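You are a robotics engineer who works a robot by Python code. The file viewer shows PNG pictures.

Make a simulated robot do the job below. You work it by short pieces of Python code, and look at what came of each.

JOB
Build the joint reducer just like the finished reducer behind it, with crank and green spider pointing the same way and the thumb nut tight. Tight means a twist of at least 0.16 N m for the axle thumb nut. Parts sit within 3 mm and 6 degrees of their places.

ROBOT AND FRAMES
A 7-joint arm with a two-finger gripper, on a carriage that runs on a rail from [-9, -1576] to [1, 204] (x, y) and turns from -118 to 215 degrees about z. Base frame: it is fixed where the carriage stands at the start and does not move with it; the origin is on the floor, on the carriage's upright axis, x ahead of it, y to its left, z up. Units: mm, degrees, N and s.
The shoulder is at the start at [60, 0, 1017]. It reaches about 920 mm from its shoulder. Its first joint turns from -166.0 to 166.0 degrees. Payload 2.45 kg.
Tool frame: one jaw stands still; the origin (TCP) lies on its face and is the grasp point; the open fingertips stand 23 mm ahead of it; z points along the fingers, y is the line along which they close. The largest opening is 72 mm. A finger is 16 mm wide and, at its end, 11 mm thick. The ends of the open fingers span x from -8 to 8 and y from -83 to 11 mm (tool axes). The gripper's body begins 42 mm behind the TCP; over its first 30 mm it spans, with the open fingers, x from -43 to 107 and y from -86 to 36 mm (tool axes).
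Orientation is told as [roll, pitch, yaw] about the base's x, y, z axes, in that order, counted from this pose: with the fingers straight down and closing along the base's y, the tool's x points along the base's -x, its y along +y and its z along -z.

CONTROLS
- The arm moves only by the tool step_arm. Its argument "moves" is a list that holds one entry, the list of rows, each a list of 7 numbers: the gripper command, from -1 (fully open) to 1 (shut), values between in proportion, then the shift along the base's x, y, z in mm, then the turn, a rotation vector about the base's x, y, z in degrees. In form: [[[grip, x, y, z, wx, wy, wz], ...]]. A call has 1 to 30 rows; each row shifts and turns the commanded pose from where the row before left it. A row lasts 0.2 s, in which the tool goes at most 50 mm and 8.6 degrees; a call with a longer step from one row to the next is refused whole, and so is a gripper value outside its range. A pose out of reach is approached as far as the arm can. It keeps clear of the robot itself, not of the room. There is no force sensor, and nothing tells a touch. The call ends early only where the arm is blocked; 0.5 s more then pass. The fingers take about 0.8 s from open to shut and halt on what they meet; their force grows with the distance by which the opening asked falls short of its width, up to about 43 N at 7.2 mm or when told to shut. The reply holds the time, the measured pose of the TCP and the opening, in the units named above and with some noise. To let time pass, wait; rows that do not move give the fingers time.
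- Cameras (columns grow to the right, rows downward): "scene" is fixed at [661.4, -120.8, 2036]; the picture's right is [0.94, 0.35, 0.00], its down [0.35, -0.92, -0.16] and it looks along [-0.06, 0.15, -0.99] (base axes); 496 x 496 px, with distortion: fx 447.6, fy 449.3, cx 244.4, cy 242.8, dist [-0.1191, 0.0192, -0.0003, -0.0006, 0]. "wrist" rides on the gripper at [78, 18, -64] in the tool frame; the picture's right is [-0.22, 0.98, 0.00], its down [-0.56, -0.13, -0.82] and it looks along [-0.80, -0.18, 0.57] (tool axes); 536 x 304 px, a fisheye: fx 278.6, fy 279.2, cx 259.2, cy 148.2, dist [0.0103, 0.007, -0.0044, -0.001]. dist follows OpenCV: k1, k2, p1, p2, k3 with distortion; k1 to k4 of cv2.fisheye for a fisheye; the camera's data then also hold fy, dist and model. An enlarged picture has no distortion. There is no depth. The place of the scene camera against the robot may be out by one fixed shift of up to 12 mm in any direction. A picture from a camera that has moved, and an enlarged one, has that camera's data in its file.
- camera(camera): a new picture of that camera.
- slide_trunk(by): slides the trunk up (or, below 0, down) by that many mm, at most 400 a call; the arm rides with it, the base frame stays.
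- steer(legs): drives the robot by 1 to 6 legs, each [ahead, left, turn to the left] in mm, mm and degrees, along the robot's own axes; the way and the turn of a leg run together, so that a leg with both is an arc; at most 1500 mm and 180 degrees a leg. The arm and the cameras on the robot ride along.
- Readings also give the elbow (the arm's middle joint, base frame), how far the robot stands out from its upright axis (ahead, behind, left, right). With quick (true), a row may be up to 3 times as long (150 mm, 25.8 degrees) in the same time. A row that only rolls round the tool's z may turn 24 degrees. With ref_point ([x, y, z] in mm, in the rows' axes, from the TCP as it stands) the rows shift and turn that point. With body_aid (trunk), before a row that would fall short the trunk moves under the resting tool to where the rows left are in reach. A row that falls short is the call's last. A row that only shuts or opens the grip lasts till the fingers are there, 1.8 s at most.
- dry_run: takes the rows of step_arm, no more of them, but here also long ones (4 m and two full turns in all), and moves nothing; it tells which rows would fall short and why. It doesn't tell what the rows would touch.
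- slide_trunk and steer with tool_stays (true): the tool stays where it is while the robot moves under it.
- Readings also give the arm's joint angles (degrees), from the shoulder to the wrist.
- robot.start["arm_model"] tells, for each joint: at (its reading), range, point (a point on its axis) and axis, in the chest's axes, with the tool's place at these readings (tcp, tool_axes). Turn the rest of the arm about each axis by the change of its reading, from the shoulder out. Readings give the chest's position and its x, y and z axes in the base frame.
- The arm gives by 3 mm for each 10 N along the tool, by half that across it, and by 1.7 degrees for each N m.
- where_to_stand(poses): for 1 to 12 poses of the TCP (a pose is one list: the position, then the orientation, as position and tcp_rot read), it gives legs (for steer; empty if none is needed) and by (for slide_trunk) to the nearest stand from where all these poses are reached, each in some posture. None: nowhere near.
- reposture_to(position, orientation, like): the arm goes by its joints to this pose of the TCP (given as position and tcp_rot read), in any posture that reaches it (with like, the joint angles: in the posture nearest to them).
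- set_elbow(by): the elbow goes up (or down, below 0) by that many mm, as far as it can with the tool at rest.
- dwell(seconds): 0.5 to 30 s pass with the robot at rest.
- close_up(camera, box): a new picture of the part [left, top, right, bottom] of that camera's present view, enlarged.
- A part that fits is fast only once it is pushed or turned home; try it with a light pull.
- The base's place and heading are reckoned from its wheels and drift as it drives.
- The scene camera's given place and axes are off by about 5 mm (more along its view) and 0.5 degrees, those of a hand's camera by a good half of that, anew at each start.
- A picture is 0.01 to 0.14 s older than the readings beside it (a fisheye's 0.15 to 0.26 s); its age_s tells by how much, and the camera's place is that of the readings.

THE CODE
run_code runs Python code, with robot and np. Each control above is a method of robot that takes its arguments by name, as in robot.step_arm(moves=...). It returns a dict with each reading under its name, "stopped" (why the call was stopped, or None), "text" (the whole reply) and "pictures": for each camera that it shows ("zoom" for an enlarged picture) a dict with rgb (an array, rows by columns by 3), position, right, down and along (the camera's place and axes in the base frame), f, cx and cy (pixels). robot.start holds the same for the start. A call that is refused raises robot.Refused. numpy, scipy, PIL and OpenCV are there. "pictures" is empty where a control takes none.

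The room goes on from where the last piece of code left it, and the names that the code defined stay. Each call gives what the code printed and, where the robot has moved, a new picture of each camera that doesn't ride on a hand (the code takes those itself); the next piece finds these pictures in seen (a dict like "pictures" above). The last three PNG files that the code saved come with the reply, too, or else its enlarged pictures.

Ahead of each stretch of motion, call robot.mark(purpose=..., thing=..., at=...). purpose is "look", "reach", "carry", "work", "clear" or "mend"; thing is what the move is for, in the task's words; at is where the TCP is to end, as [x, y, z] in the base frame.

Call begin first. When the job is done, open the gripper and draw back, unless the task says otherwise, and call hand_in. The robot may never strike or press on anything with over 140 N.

Request:
begin()

```text
The code runs in /workdir/runs/start0.
t: 0.0
position: [282.7, 165.9, 1367.7]
tcp_rot: [0.0, 0.0, 0.0]
width: 71.9
joint angles: [-38.4, -8.6, -1.2, 82.7, -50.0, 134.2, -12.7]
elbow: [42.6, -14.9, 1424.1]
trunk travel left (down, up): [-500.0, 90.0]
robot x, y, heading: [-0.3, -3.5, -0.1]
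stands out: [336.0, 228.0, 415.0, 1787.0]
chest position: [-0.0, 0.6, 1017.0]
chest axes: [[1.0, 0.0, 0.0], [0.0, 1.0, 0.0], [0.0, 0.0, 1.0]]
at 0 s; pictures: scene
```

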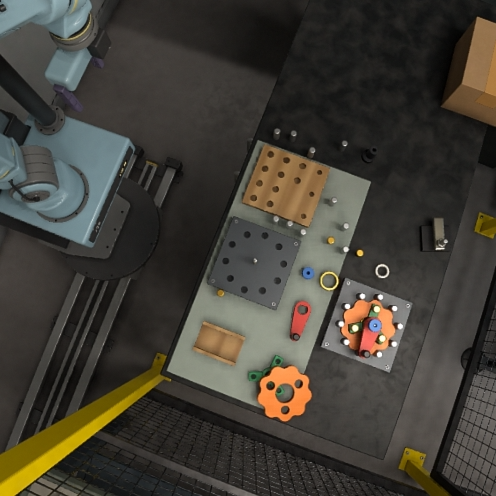

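```python
print(robot.start.keys())
for k,v in robot.start.items():
    if k!='pictures': print(k, v)
p=robot.start['pictures']['scene']
print({k:v for k,v in p.items() if k!='rgb'})
r=robot.close_up(camera='scene', box=[150,110,450,440])
print(r['text'])
print({k:v for k,v in r['pictures']['zoom'].items() if k!='rgb'}, r['pictures']['zoom']['rgb'].shape)
```

```text
dict_keys(['stopped', 'text', 't', 'position', 'tcp_rot', 'width', 'joint angles', 'elbow', 'trunk travel left (down, up)', 'robot x, y, heading', 'stands out', 'chest position', 'chest axes', 'pictures', 'arm_model'])
stopped None
text t: 0.0
position: [282.7, 165.9, 1367.7]
tcp_rot: [0.0, 0.0, 0.0]
width: 71.9
joint angles: [-38.4, -8.6, -1.2, 82.7, -50.0, 134.2, -12.7]
elbow: [42.6, -14.9, 1424.1]
trunk travel left (down, up): [-500.0, 90.0]
robot x, y, heading: [-0.3, -3.5, -0.1]
stands out: [336.0, 228.0, 415.0, 1787.0]
chest position: [-0.0, 0.6, 1017.0]
chest axes: [[1.0, 0.0, 0.0], [0.0, 1.0, 0.0], [0.0, 0.0, 1.0]]
t 0.0
position [282.7, 165.9, 1367.7]
tcp_rot [0.0, 0.0, 0.0]
width 71.9
joint angles [-38.4, -8.6, -1.2, 82.7, -50.0, 134.2, -12.7]
elbow [42.6, -14.9, 1424.1]
trunk travel left (down, up) [-500.0, 90.0]
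robot x, y, heading [-0.3, -3.5, -0.1]
stands out [336.0, 228.0, 415.0, 1787.0]
chest position [-0.0, 0.6, 1017.0]
chest axes [[1.0, 0.0, 0.0], [0.0, 1.0, 0.0], [0.0, 0.0, 1.0]]
arm_model {'at': [-38.38, -8.58, -1.24, 82.73, -50.03, 134.25, -12.74], 'range': [[-164.0, 164.0], [-84.0, 118.0], [-147.0, 147.0], [2.0, 147.0], [-164.0, 164.0], [-164.0, 164.0], [-172.0, 172.0]], 'point': [[60.0, 0.0, -168.4], [60.0, 0.0, 0.0], [45.8, -11.3, 120.4], [42.7, -14.8, 407.0], [114.0, 39.0, 472.2], [283.1, 166.9, 532.4], [283.1, 166.9, 462.4]], 'axis': [[0.0, 0.0, -1.0], [-0.6208, 0.7839, 0.0], [-0.117, -0.0927, 0.9888], [-0.6039, 0.7971, 0.0032], [0.7673, 0.5802, 0.2732], [0.1912, 0.8447, -0.4999], [0.0, 0.0003, -1.0]], 'slides': [False, False, False, False, False, False, False], 'tcp': [283.1, 166.9, 350.8], 'tool_axes': [[-1.0, 0.0002, 0.0], [0.0002, 1.0, 0.0003], [0.0, 0.0003, -1.0]]}
{'position': array([ 661.4, -120.8, 2036. ]), 'right': array([0.9351, 0.3543, 0.    ]), 'down': array([ 0.3497, -0.923 , -0.1605]), 'along': array([-0.0569,  0.1501, -0.987 ]), 'f': 447.6, 'cx': 244.4, 'cy': 242.8, 'fy': 449.3, 'dist': array([-0.1191,  0.0192, -0.0003, -0.0006,  0.    ]), 'model': 'radial', 'age_s': 0.044}
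1.44 times; it has an f, cx and cy of its own
{'position': array([ 661.4, -120.8, 2036. ]), 'right': array([0.9351, 0.3543, 0.    ]), 'down': array([ 0.3497, -0.923 , -0.1605]), 'along': array([-0.0569,  0.1501, -0.987 ]), 'f': 645.0, 'cx': 161.8, 'cy': 197.7, 'age_s': 0.044} (496, 496, 3)
at 0 s; pictures: 002_zoom.png
```

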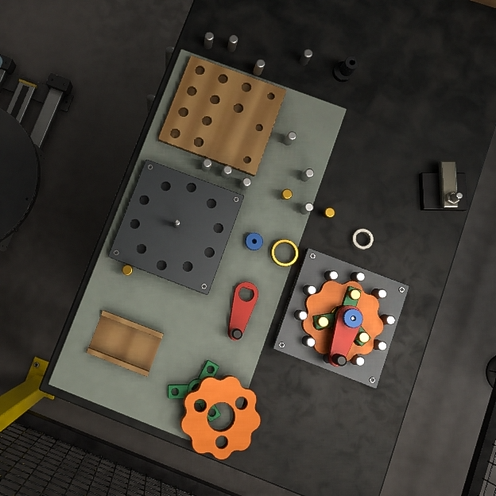

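```python
from PIL import Image
import cv2
Z={}
def zoom(name,box,cam='scene',scale=2):
    r=robot.close_up(camera=cam, box=box)
    p=r['pictures']['zoom']; Z[name]=p
    im=Image.fromarray(p['rgb']); im=im.resize((im.width*scale,im.height*scale),Image.LANCZOS); im.save(name+'.png')
    print(name,r['text'],p['f'],p['cx'],p['cy'])
    return p
zoom('ref',[318,275,418,375])
zoom('base',[205,212,305,312])
zoom('disc',[235,335,325,425])
```

```text
ref 4.72 times; it has an f, cx and cy of its own 2113.1 -349.0 -148.5
base 4.94 times; it has an f, cx and cy of its own 2210.2 195.0 152.8
disc 5.29 times; it has an f, cx and cy of its own 2369.5 54.2 -489.0
at 0 s; pictures: ref.png, base.png, disc.png
```

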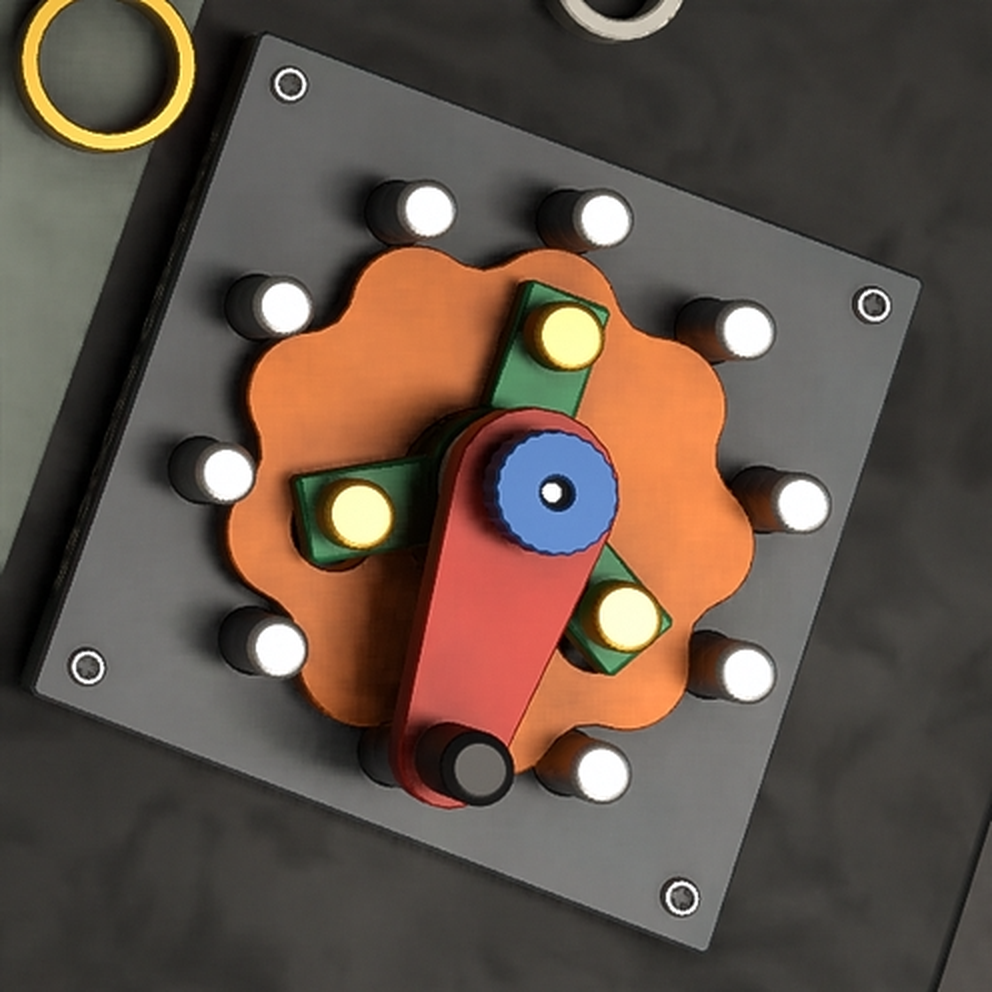

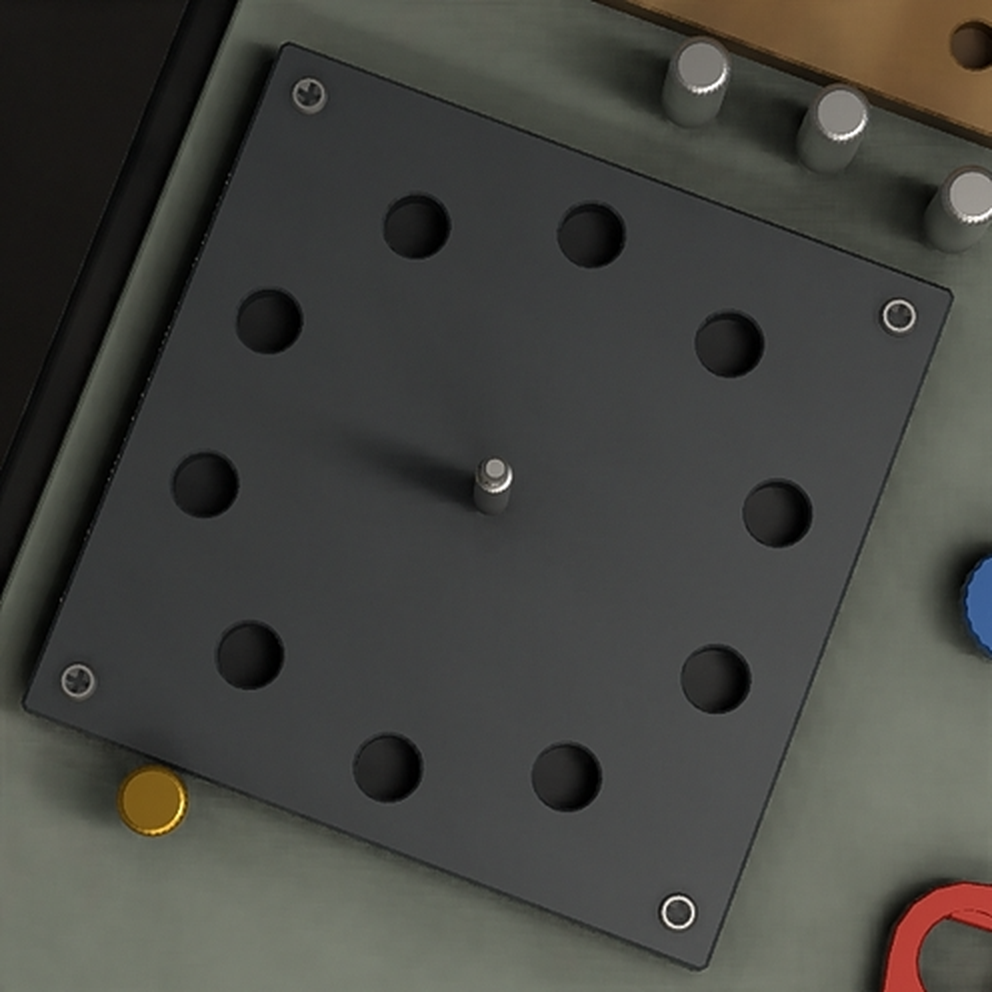

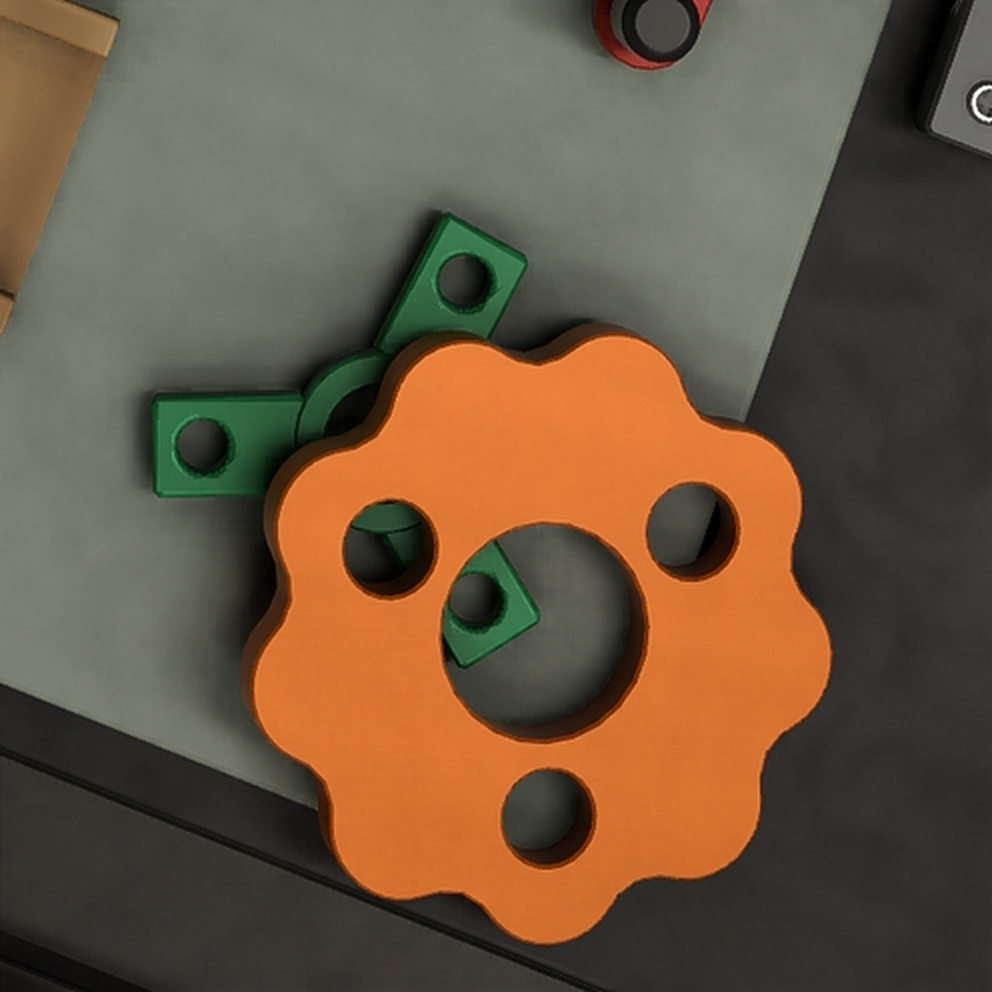

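```python
zoom('pins',[260,110,390,240])
zoom('small',[295,210,395,310])
zoom('crank',[185,280,325,400])
```

```text
pins 3.71 times; it has an f, cx and cy of its own 1662.1 -58.1 504.5
small 4.84 times; it has an f, cx and cy of its own 2166.2 -245.6 163.2
crank 3.48 times; it has an f, cx and cy of its own 1556.5 209.9 -94.3
at 0 s; pictures: pins.png, small.png, crank.png
```

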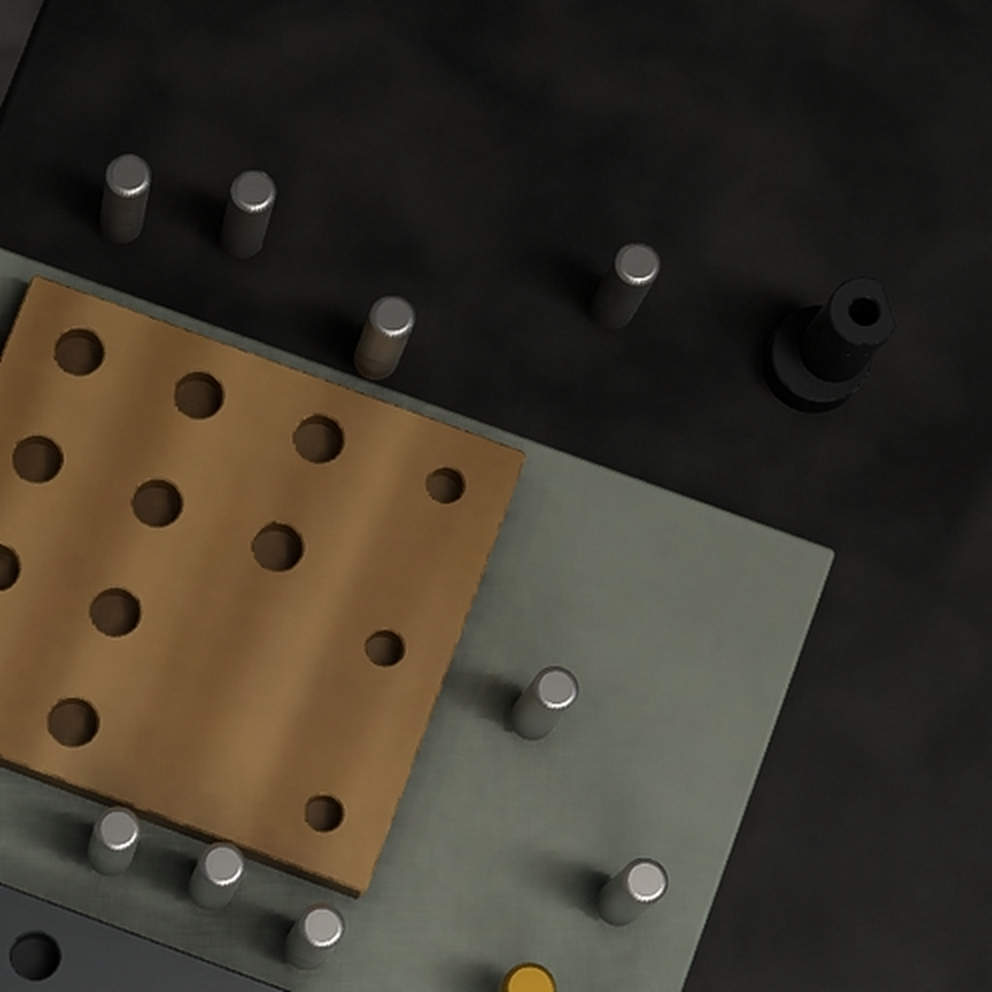

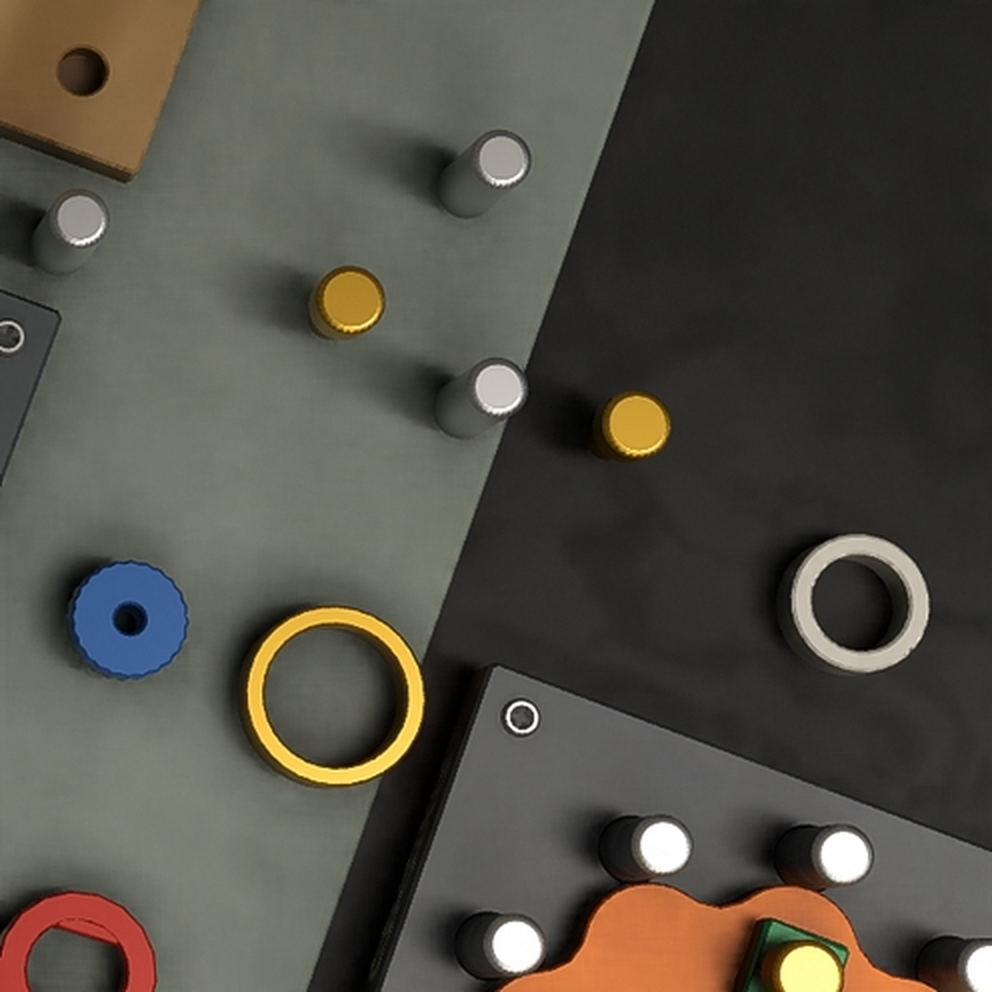

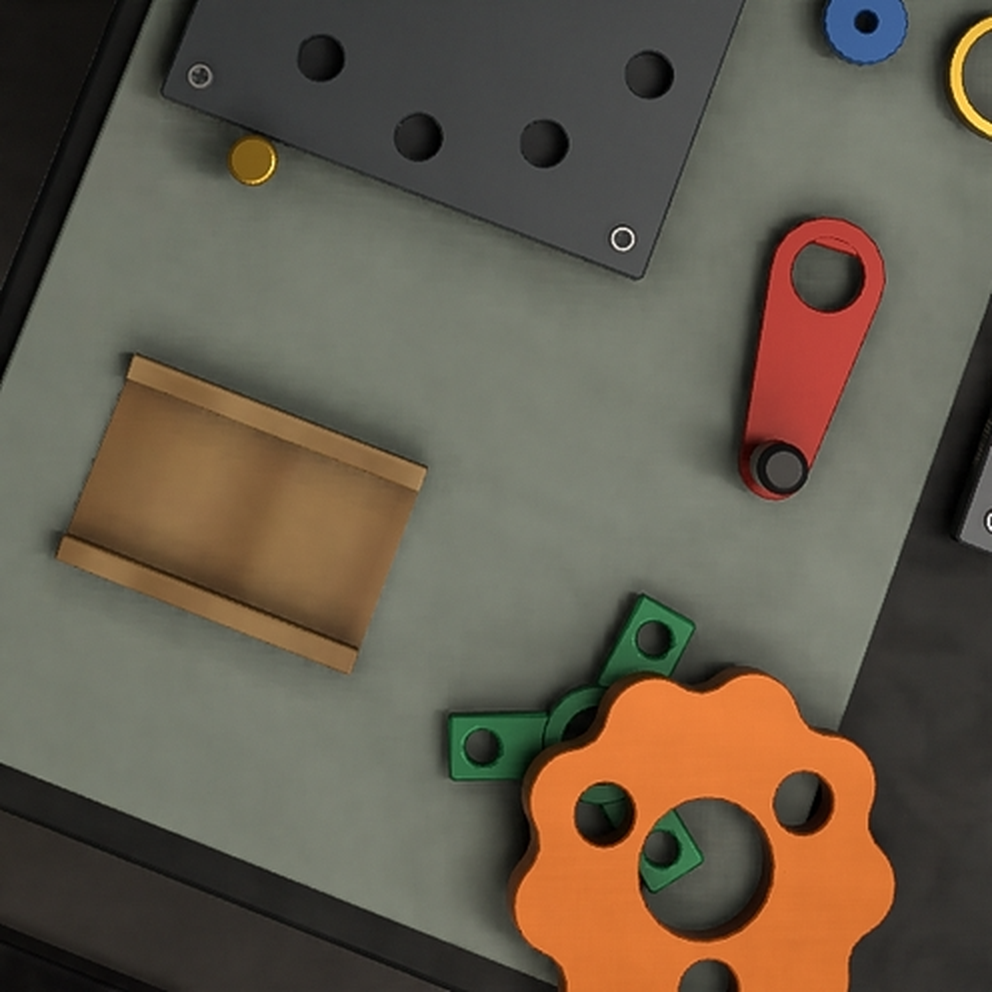

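```python
def zoomavg(name,box,cam='scene',scale=2,n=4,gamma=1.0,save=True):
    acc=[]
    for i in range(n):
        r=robot.close_up(camera=cam, box=box)
        p=r['pictures']['zoom']; acc.append(p['rgb'].astype(float))
    a=np.mean(acc,0); p=dict(p); p['rgb']=a.astype(np.uint8); p['avg']=a; Z[name]=p
    if save:
        b=(255*(a/255)**gamma).clip(0,255).astype(np.uint8)
        im=Image.fromarray(b); im=im.resize((im.width*scale,im.height*scale),Image.LANCZOS); im.save(name+'.png')
    print(name,r['text'],p['f'],p['cx'],p['cy'])
    return p
zoomavg('cam',[350,135,390,175],gamma=0.45)
zoomavg('brass',[318,225,378,285],gamma=0.6)
zoomavg('refc',[345,298,405,358],gamma=0.6)
```

```text
cam 11.83 times; it has an f, cx and cy of its own 5296.2 -1262.2 1299.8
brass 8.08 times; it has an f, cx and cy of its own 3617.6 -597.3 148.5
refc 7.84 times; it has an f, cx and cy of its own 3510.9 -795.7 -431.0
at 0 s; pictures: cam.png, brass.png, refc.png
```

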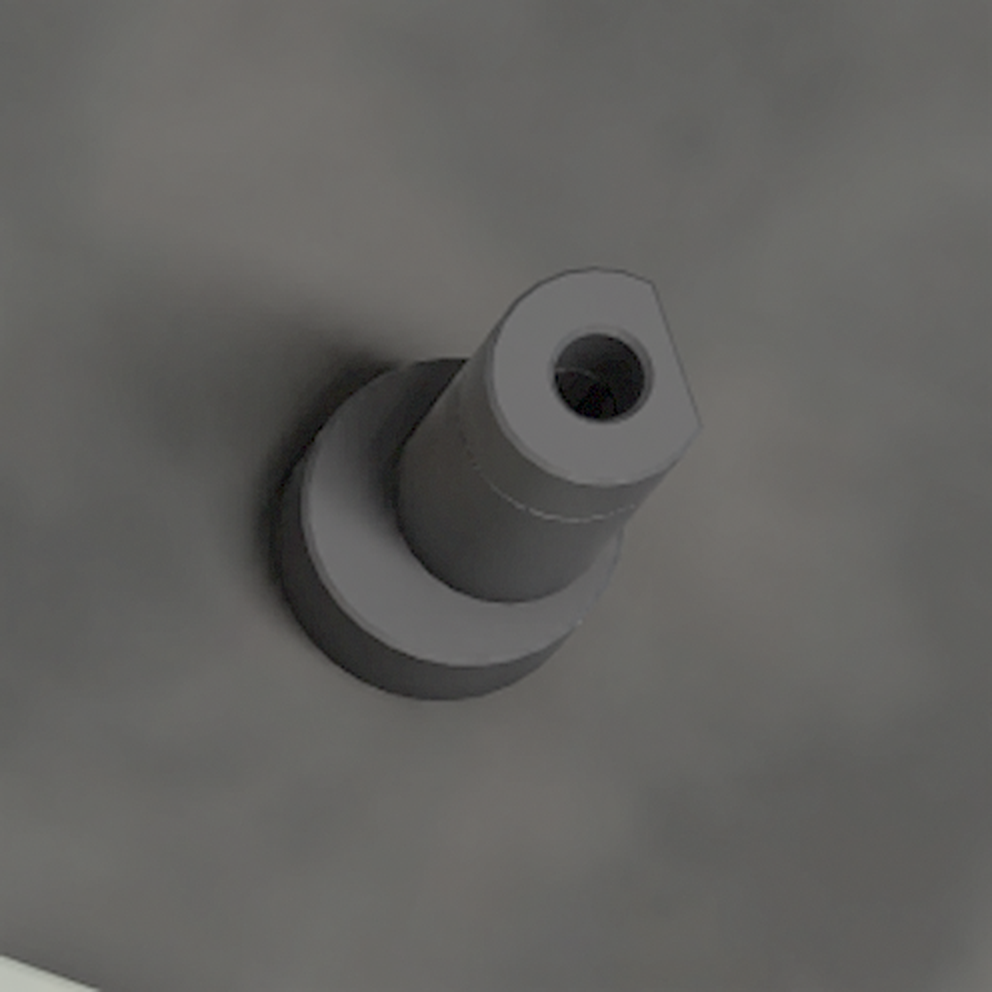

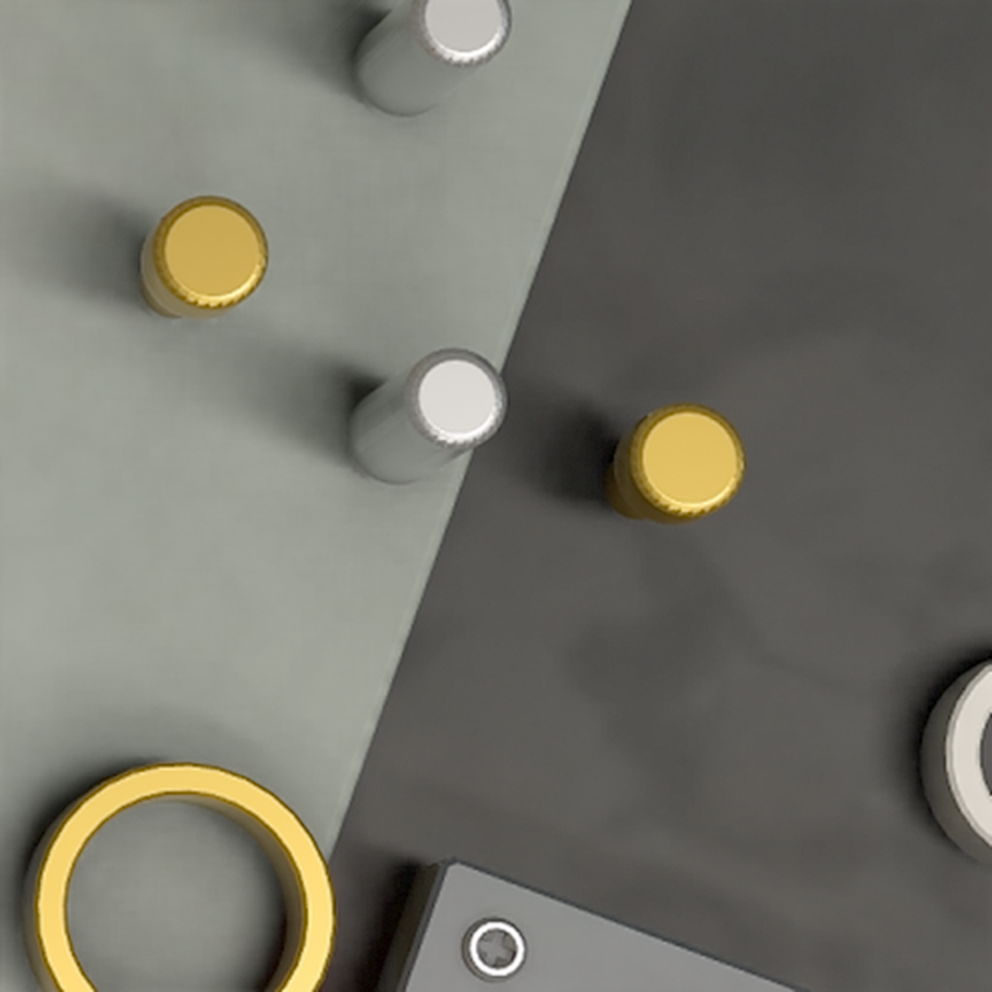

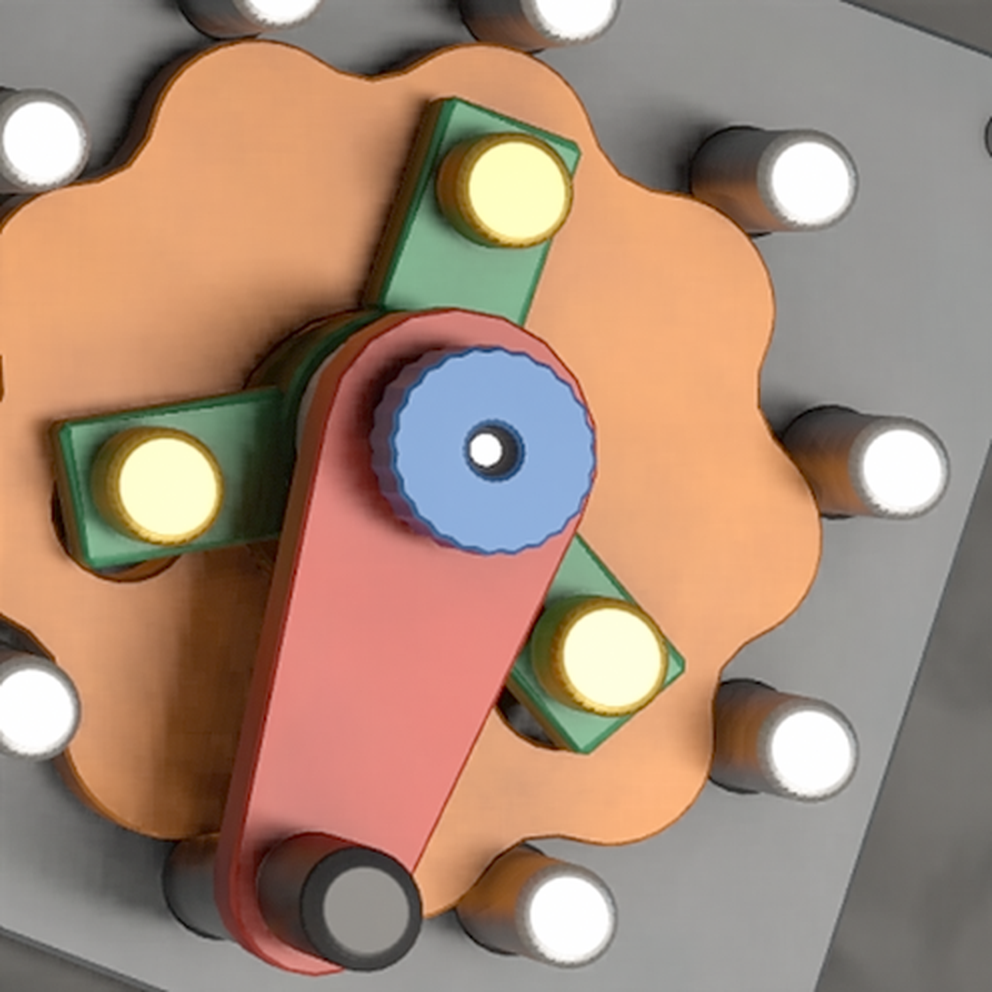

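```python
r=robot.camera(camera='wrist')
p=r['pictures']['wrist']; W0=p
print({k:v for k,v in p.items() if k!='rgb'})
print(r['text'])
Image.fromarray(p['rgb']).resize((1072,608),Image.LANCZOS).save('w.png')
zoomavg('crankz',[280,295,330,345],gamma=0.8)
zoomavg('sw',[405,205,465,265],gamma=0.6)
```

```text
{'position': array([ 204.3,  184.9, 1430.1]), 'right': array([2.173e-01, 9.761e-01, 1.000e-04]), 'down': array([ 0.5597, -0.1246,  0.8193]), 'along': array([ 0.7996, -0.1779, -0.5735]), 'f': 278.6, 'cx': 259.2, 'cy': 148.2, 'fy': 279.2, 'dist': array([ 0.0103,  0.007 , -0.0044, -0.001 ]), 'model': 'fisheye', 'age_s': 0.199}
taken
crankz 9.75 times; it has an f, cx and cy of its own 4362.7 -348.1 -507.8
sw 7.69 times; it has an f, cx and cy of its own 3443.2 -1255.8 309.4
at 0 s; pictures: w.png, crankz.png, sw.png
```

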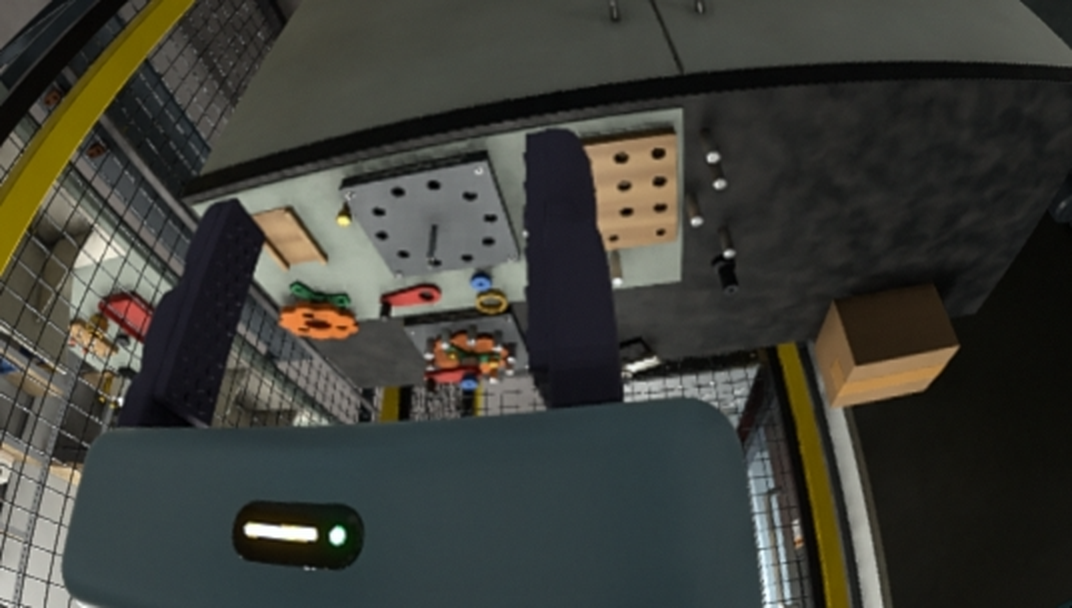

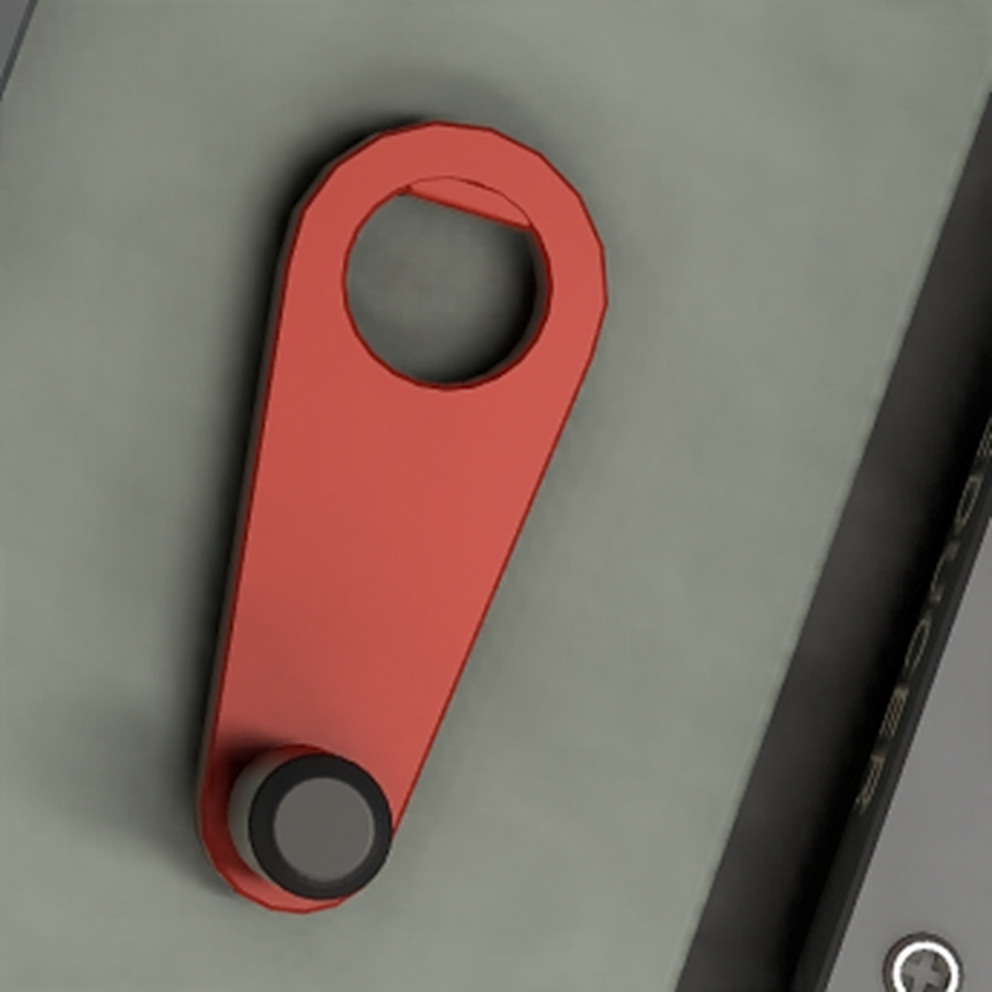

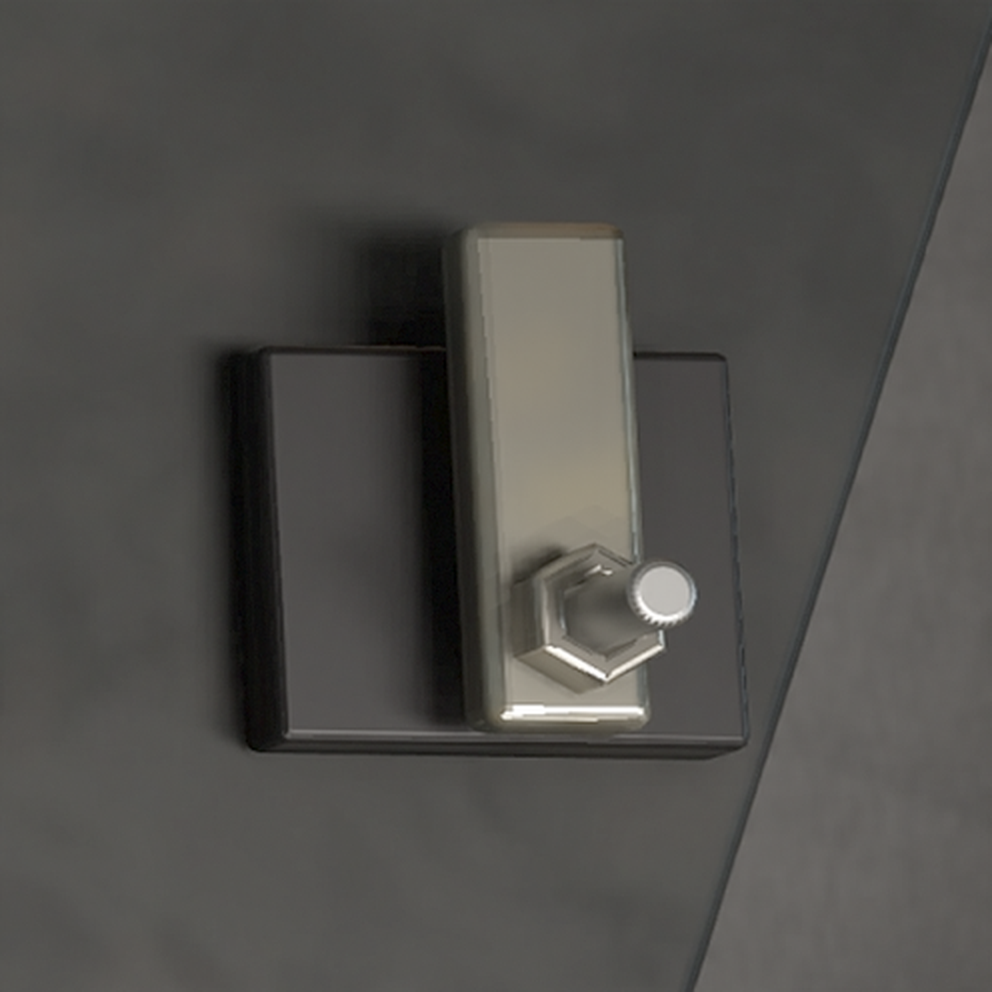

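```python
def wz(name,box,n=3,gamma=0.8,scale=2,rot=False):
    acc=[]
    for i in range(n):
        r=robot.close_up(camera='wrist', box=box)
        p=r['pictures']['zoom']; acc.append(p['rgb'].astype(float))
    a=np.mean(acc,0); p=dict(p); p['rgb']=a.astype(np.uint8); p['avg']=a; Z[name]=p
    b=(255*(a/255)**gamma).clip(0,255).astype(np.uint8)
    im=Image.fromarray(b); im=im.resize((im.width*scale,im.height*scale),Image.LANCZOS)
    if rot: im=im.rotate(180)
    im.save(name+'.png')
    print(name,r['text'],p['rgb'].shape,{k:v for k,v in p.items() if k not in('rgb','avg')})
    return p
wz('w_base',[160,70,270,145])
wz('w_ref',[185,135,275,200])
wz('w_disc',[125,125,200,180])
```

```text
w_base 4.56 times; it has an f, cx and cy of its own (536, 536, 3) {'position': array([ 204.3,  184.9, 1430.1]), 'right': array([2.173e-01, 9.761e-01, 1.000e-04]), 'down': array([ 0.5597, -0.1246,  0.8193]), 'along': array([ 0.7996, -0.1779, -0.5735]), 'f': 1271.6, 'cx': 485.2, 'cy': 466.1, 'age_s': 0.199}
w_ref 5.77 times; it has an f, cx and cy of its own (536, 536, 3) {'position': array([ 204.3,  184.9, 1430.1]), 'right': array([2.173e-01, 9.761e-01, 1.000e-04]), 'down': array([ 0.5597, -0.1246,  0.8193]), 'along': array([ 0.7996, -0.1779, -0.5735]), 'f': 1608.5, 'cx': 443.6, 'cy': 152.2, 'age_s': 0.199}
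w_disc 6.25 times; it has an f, cx and cy of its own (536, 536, 3) {'position': array([ 204.3,  184.9, 1430.1]), 'right': array([2.173e-01, 9.761e-01, 1.000e-04]), 'down': array([ 0.5597, -0.1246,  0.8193]), 'along': array([ 0.7996, -0.1779, -0.5735]), 'f': 1741.3, 'cx': 911.6, 'cy': 238.4, 'age_s': 0.199}
at 0 s; pictures: w_base.png, w_ref.png, w_disc.png
```

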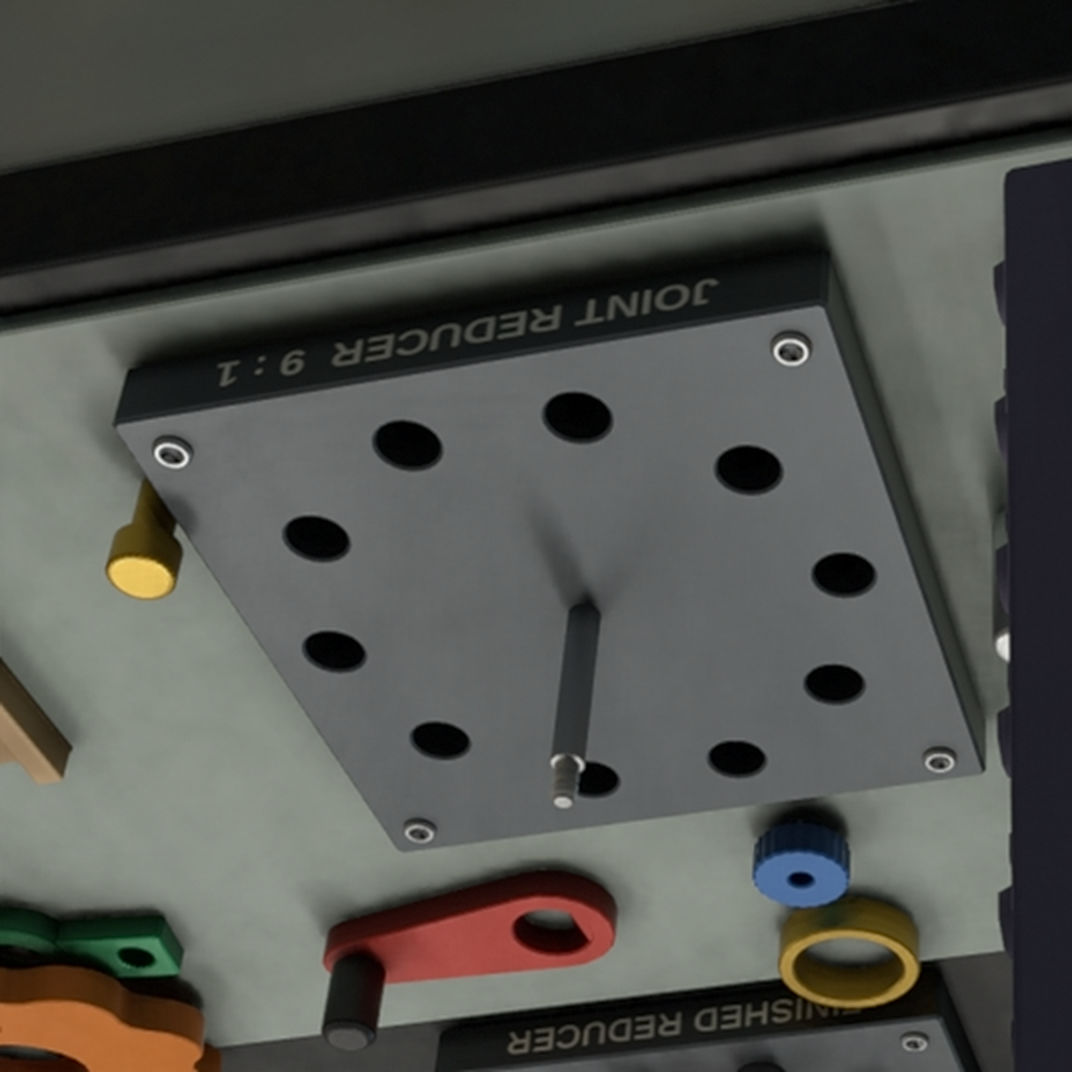

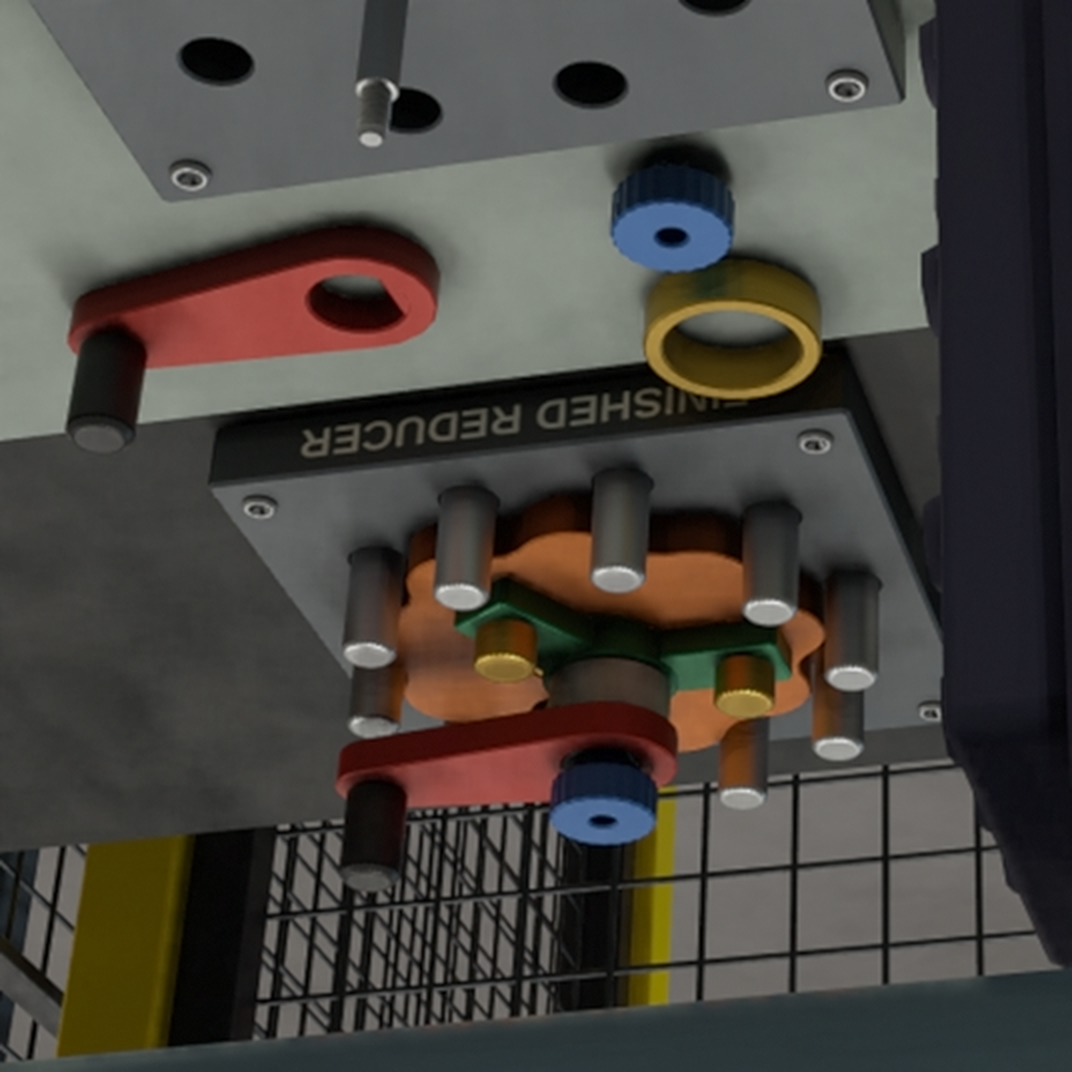

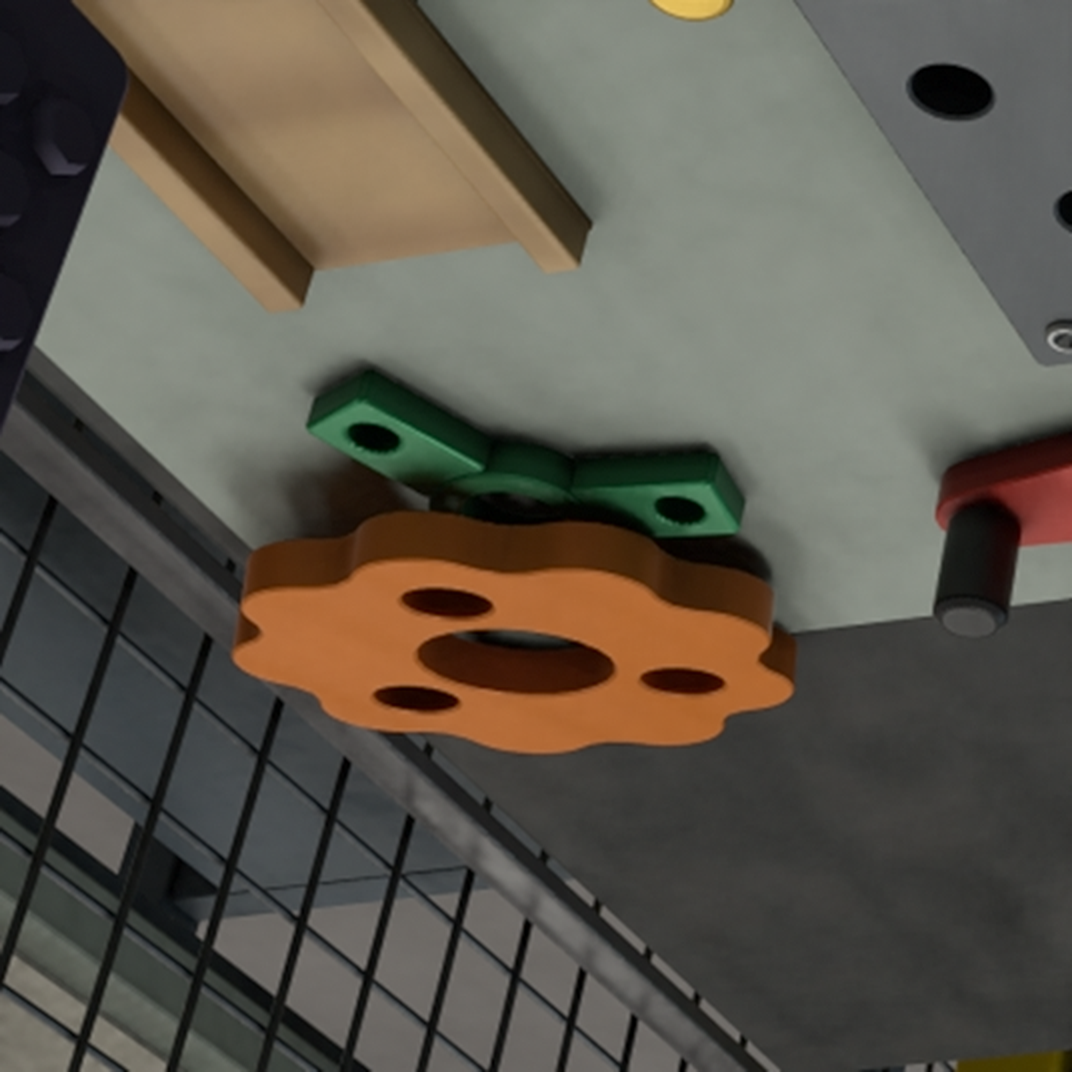

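```python
def ray(p,u,v):
    d=p['along']+p['right']*(u-p['cx'])/p['f']+p['down']*(v-p['cy'])/p['f']
    return np.array(p['position'],float),d/np.linalg.norm(d)
def R2(name,U,V,s=2):
    return ray(Z[name],(U+0.5)/s-0.5,(V+0.5)/s-0.5)
def tri(*rays):
    A=np.zeros((3,3));b=np.zeros(3)
    for o,d in rays:
        M=np.eye(3)-np.outer(d,d);A+=M;b+=M@o
    x=np.linalg.solve(A,b)
    return x,[np.linalg.norm(np.cross(x-o,d)) for o,d in rays]
def onz(r,z):
    o,d=r; return o+d*(z-o[2])/d[2]
def proj(p,X):
    X=np.asarray(X,float); q=X-p['position']
    M=np.linalg.inv(np.array([p['right'],p['down'],p['along']]).T)
    c=q@M.T
    return np.stack([p['cx']+p['f']*c[...,0]/c[...,2],p['cy']+p['f']*c[...,1]/c[...,2]],-1)
np.set_printoptions(precision=2,suppress=True,linewidth=160)
pairs={'s_nearleft':((309,95),(791,350)),'s_nearright':((78,681),(172,453)),'s_farleft':((898,315),(939,761)),'s_farright':((678,912),(420,832)),
'axletop':((495,468),(563,801)),
'h1':((417,226),(843,574)),'h2':((269,321),(749,469)),'h3':((205,485),(578,416)),'h4':((250,655),(408,444)),'h5':((388,767),(317,538)),'h6':((567,776),(334,651)),'h7':((716,679),(440,740)),'h9':((729,344),(737,758)),'h10':((591,234),(834,683))}
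for k,(a,b) in pairs.items():
    print(k,*tri(R2('base',*a),R2('w_base',*b)))
print('nut',*tri(R2('small',128,619),R2('w_ref',672,236)))
print('ring',*tri(R2('small',336,696),R2('w_ref',733,347)))
print('refnut',*tri(R2('refc',494,450),R2('w_ref',603,820)))
print('refscrew',*tri(R2('ref',290,83),R2('w_ref',815,442)))
print('refscrew',*tri(R2('ref',87,666),R2('w_ref',260,508)))
print('knob',*tri(R2('crankz',324,829),R2('w_ref',100,436)))
print('refknob',*tri(R2('refc',366,910),R2('w_ref',369,877)))
print('refpin',*tri(R2('ref',229,475),R2('w_ref',618,579)))
print('refbrass',*tri(R2('refc',170,487),R2('w_ref',504,668)))
print('brass',*tri(R2('base',153,801),R2('w_base',142,577)))
print('disc c',*tri(R2('disc',544,632),R2('w_disc',516,660)))
print('disc h',*tri(R2('disc',390,549),R2('w_disc',447,602)))
print('disc h',*tri(R2('disc',693,531),R2('w_disc',682,681)))
print('disc h',*tri(R2('disc',549,818),R2('w_disc',417,698)))
print('sp h',*tri(R2('disc',204,446),R2('w_disc',374,437)))
print('sp h',*tri(R2('disc',466,283),R2('w_disc',680,510)))
```

```text
s_nearleft [ 564.54   70.18 1015.31] [np.float64(5.039699236249673), np.float64(5.039699236249756)]
s_nearright [ 564.03  -75.83 1013.84] [np.float64(3.4561605474427877), np.float64(3.4561605474428534)]
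s_farleft [ 712.1    69.35 1012.5 ] [np.float64(6.040095753765201), np.float64(6.040095753765111)]
s_farright [ 711.81  -77.25 1011.18] [np.float64(4.411537071761522), np.float64(4.411537071761281)]
axletop [ 637.86   -3.45 1069.39] [np.float64(4.534874580029514), np.float64(4.534874580029575)]
h1 [ 605.93   58.26 1036.06] [np.float64(7.935083916154043), np.float64(7.935083916153995)]
h2 [ 583.66   34.6  1017.85] [np.float64(15.151378024108807), np.float64(15.151378024108878)]
h3 [581.78  -5.86 993.91] [np.float64(13.816502037696118), np.float64(13.81650203769611)]
h4 [600.95 -47.55 977.43] [np.float64(3.943846684366837), np.float64(3.9438466843669024)]
h5 [634.1  -72.03 977.48] [np.float64(9.377599860886159), np.float64(9.3775998608862)]
h6 [668.34 -68.94 991.26] [np.float64(20.374935996170016), np.float64(20.37493599617004)]
h7 [ 690.45  -41.31 1010.54] [np.float64(25.036781575056704), np.float64(25.03678157505659)]
h9 [ 672.67   36.43 1040.01] [np.float64(14.727061764978851), np.float64(14.727061764978938)]
h10 [ 639.66   58.77 1043.44] [np.float64(3.4089138867385107), np.float64(3.4089138867384974)]
nut [ 762.45   16.92 1006.04] [np.float64(5.651724157466174), np.float64(5.65172415746615)]
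ring [ 815.36   17.35 1001.12] [np.float64(6.112491506997751), np.float64(6.11249150699773)]
refnut [ 932.73  -46.91 1062.03] [np.float64(5.997440838931953), np.float64(5.997440838931891)]
refscrew [ 857.79   27.67 1003.08] [np.float64(6.653274133228533), np.float64(6.653274133228664)]
refscrew [ 857.16 -119.48 1002.33] [np.float64(5.033394004915169), np.float64(5.033394004915057)]
knob [ 784.17 -128.15 1024.78] [np.float64(4.453750404184731), np.float64(4.453750404184878)]
refknob [ 932.9  -110.66 1071.3 ] [np.float64(5.452535053413482), np.float64(5.452535053413492)]
refpin [ 879.69  -49.06 1014.98] [np.float64(13.199968855937318), np.float64(13.199968855937444)]
refbrass [ 900.03  -65.3  1032.52] [np.float64(5.888662036374877), np.float64(5.888662036374909)]
brass [ 590.96  -95.52 1023.03] [np.float64(3.279930598453468), np.float64(3.2799305984536296)]
disc c [ 805.41 -253.47 1004.89] [np.float64(3.8417176059757656), np.float64(3.8417176059760894)]
disc h [ 768.89 -247.92 1012.78] [np.float64(3.4839279574914497), np.float64(3.4839279574915)]
disc h [ 828.18 -224.08 1000.95] [np.float64(4.268806212544034), np.float64(4.268806212544001)]
disc h [ 819.58 -288.18 1001.99] [np.float64(3.566370351534611), np.float64(3.566370351534699)]
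sp h [ 726.42 -243.79  998.41] [np.float64(3.3554023045498624), np.float64(3.35540230454999)]
sp h [ 766.59 -193.32  998.07] [np.float64(3.958537132351124), np.float64(3.958537132351345)]
at 0 s; pictures: none, as the robot has not moved
```

```python
for k,(n,U,V,z) in {'p1':('pins',128,173,1040),'p2':('pins',252,189,1040),'p3':('pins',392,315,1040),'p4':('pins',638,263,1040),'cam':('pins',865,310,1045),
 'p5':('pins',556,688,1040),'p6':('pins',646,879,1040),'p7':('pins',118,829,1040),'p8':('pins',222,864,1040),'p9':('pins',322,926,1040),'p10':('small',499,387,1040),
 'b1':('small',351,300,1025),'b2':('small',637,425,1025),'white':('small',860,602,1003),'yel':('small',336,696,1003),'nut':('small',128,619,1008),'crankhole':('crankz',447,282,1000)}.items():
    X=onz(R2(n,U,V),z); print(k,X, np.hypot(X[0]-60,X[1]))
r=robot.camera(camera='wrist'); print({k:v for k,v in r.items() if k!='pictures'})
wz('w_pins',[335,55,385,155])
wz('w_pins2',[285,95,345,190])
```

```text
p1 [ 581.07  308.84 1040.  ] 605.7216085775356
p2 [ 619.58  317.72 1040.  ] 643.4828736407117
p3 [ 674.83  293.96 1040.  ] 681.4889302788974
p4 [ 741.61  337.64 1040.  ] 760.6546619038294
cam [ 812.55  345.84 1045.  ] 828.2080064634804
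p5 [ 762.11  198.01 1040.  ] 729.4950972566845
p6 [ 807.28  150.89 1040.  ] 762.3614739691578
p7 [ 651.07  108.4  1040.  ] 600.9263140193412
p8 [ 684.56  109.4  1040.  ] 634.0699325032932
p9 [ 719.6   102.05 1040.  ] 667.4506400226671
p10 [ 824.07   98.93 1040.  ] 770.4506552390118
b1 [ 787.11  109.56 1025.  ] 735.3161744121468
b2 [ 859.82  105.17 1025.  ] 806.7022323234504
white [ 927.46   88.4  1003.  ] 871.9545813864039
yel [ 817.62   22.76 1003.  ] 757.9571602434412
nut [ 764.65   21.85 1008.  ] 704.986844280546
crankhole [ 781.87  -60.04 1000.  ] 724.364437137635
{'stopped': None, 'text': 'taken', 'taken': ''}
w_pins 4.83 times; it has an f, cx and cy of its own (536, 536, 3) {'position': array([ 204.3,  184.9, 1430.1]), 'right': array([0.22, 0.98, 0.  ]), 'down': array([ 0.56, -0.12,  0.82]), 'along': array([ 0.8 , -0.18, -0.57]), 'f': 1346.9, 'cx': -259.2, 'cy': 500.9, 'age_s': 0.199}
w_pins2 5.42 times; it has an f, cx and cy of its own (536, 536, 3) {'position': array([ 204.3,  184.9, 1430.1]), 'right': array([0.22, 0.98, 0.  ]), 'down': array([ 0.56, -0.12,  0.82]), 'along': array([ 0.8 , -0.18, -0.57]), 'f': 1510.0, 'cx': -45.2, 'cy': 300.6, 'age_s': 0.199}
at 0 s; pictures: w_pins.png, w_pins2.png
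```

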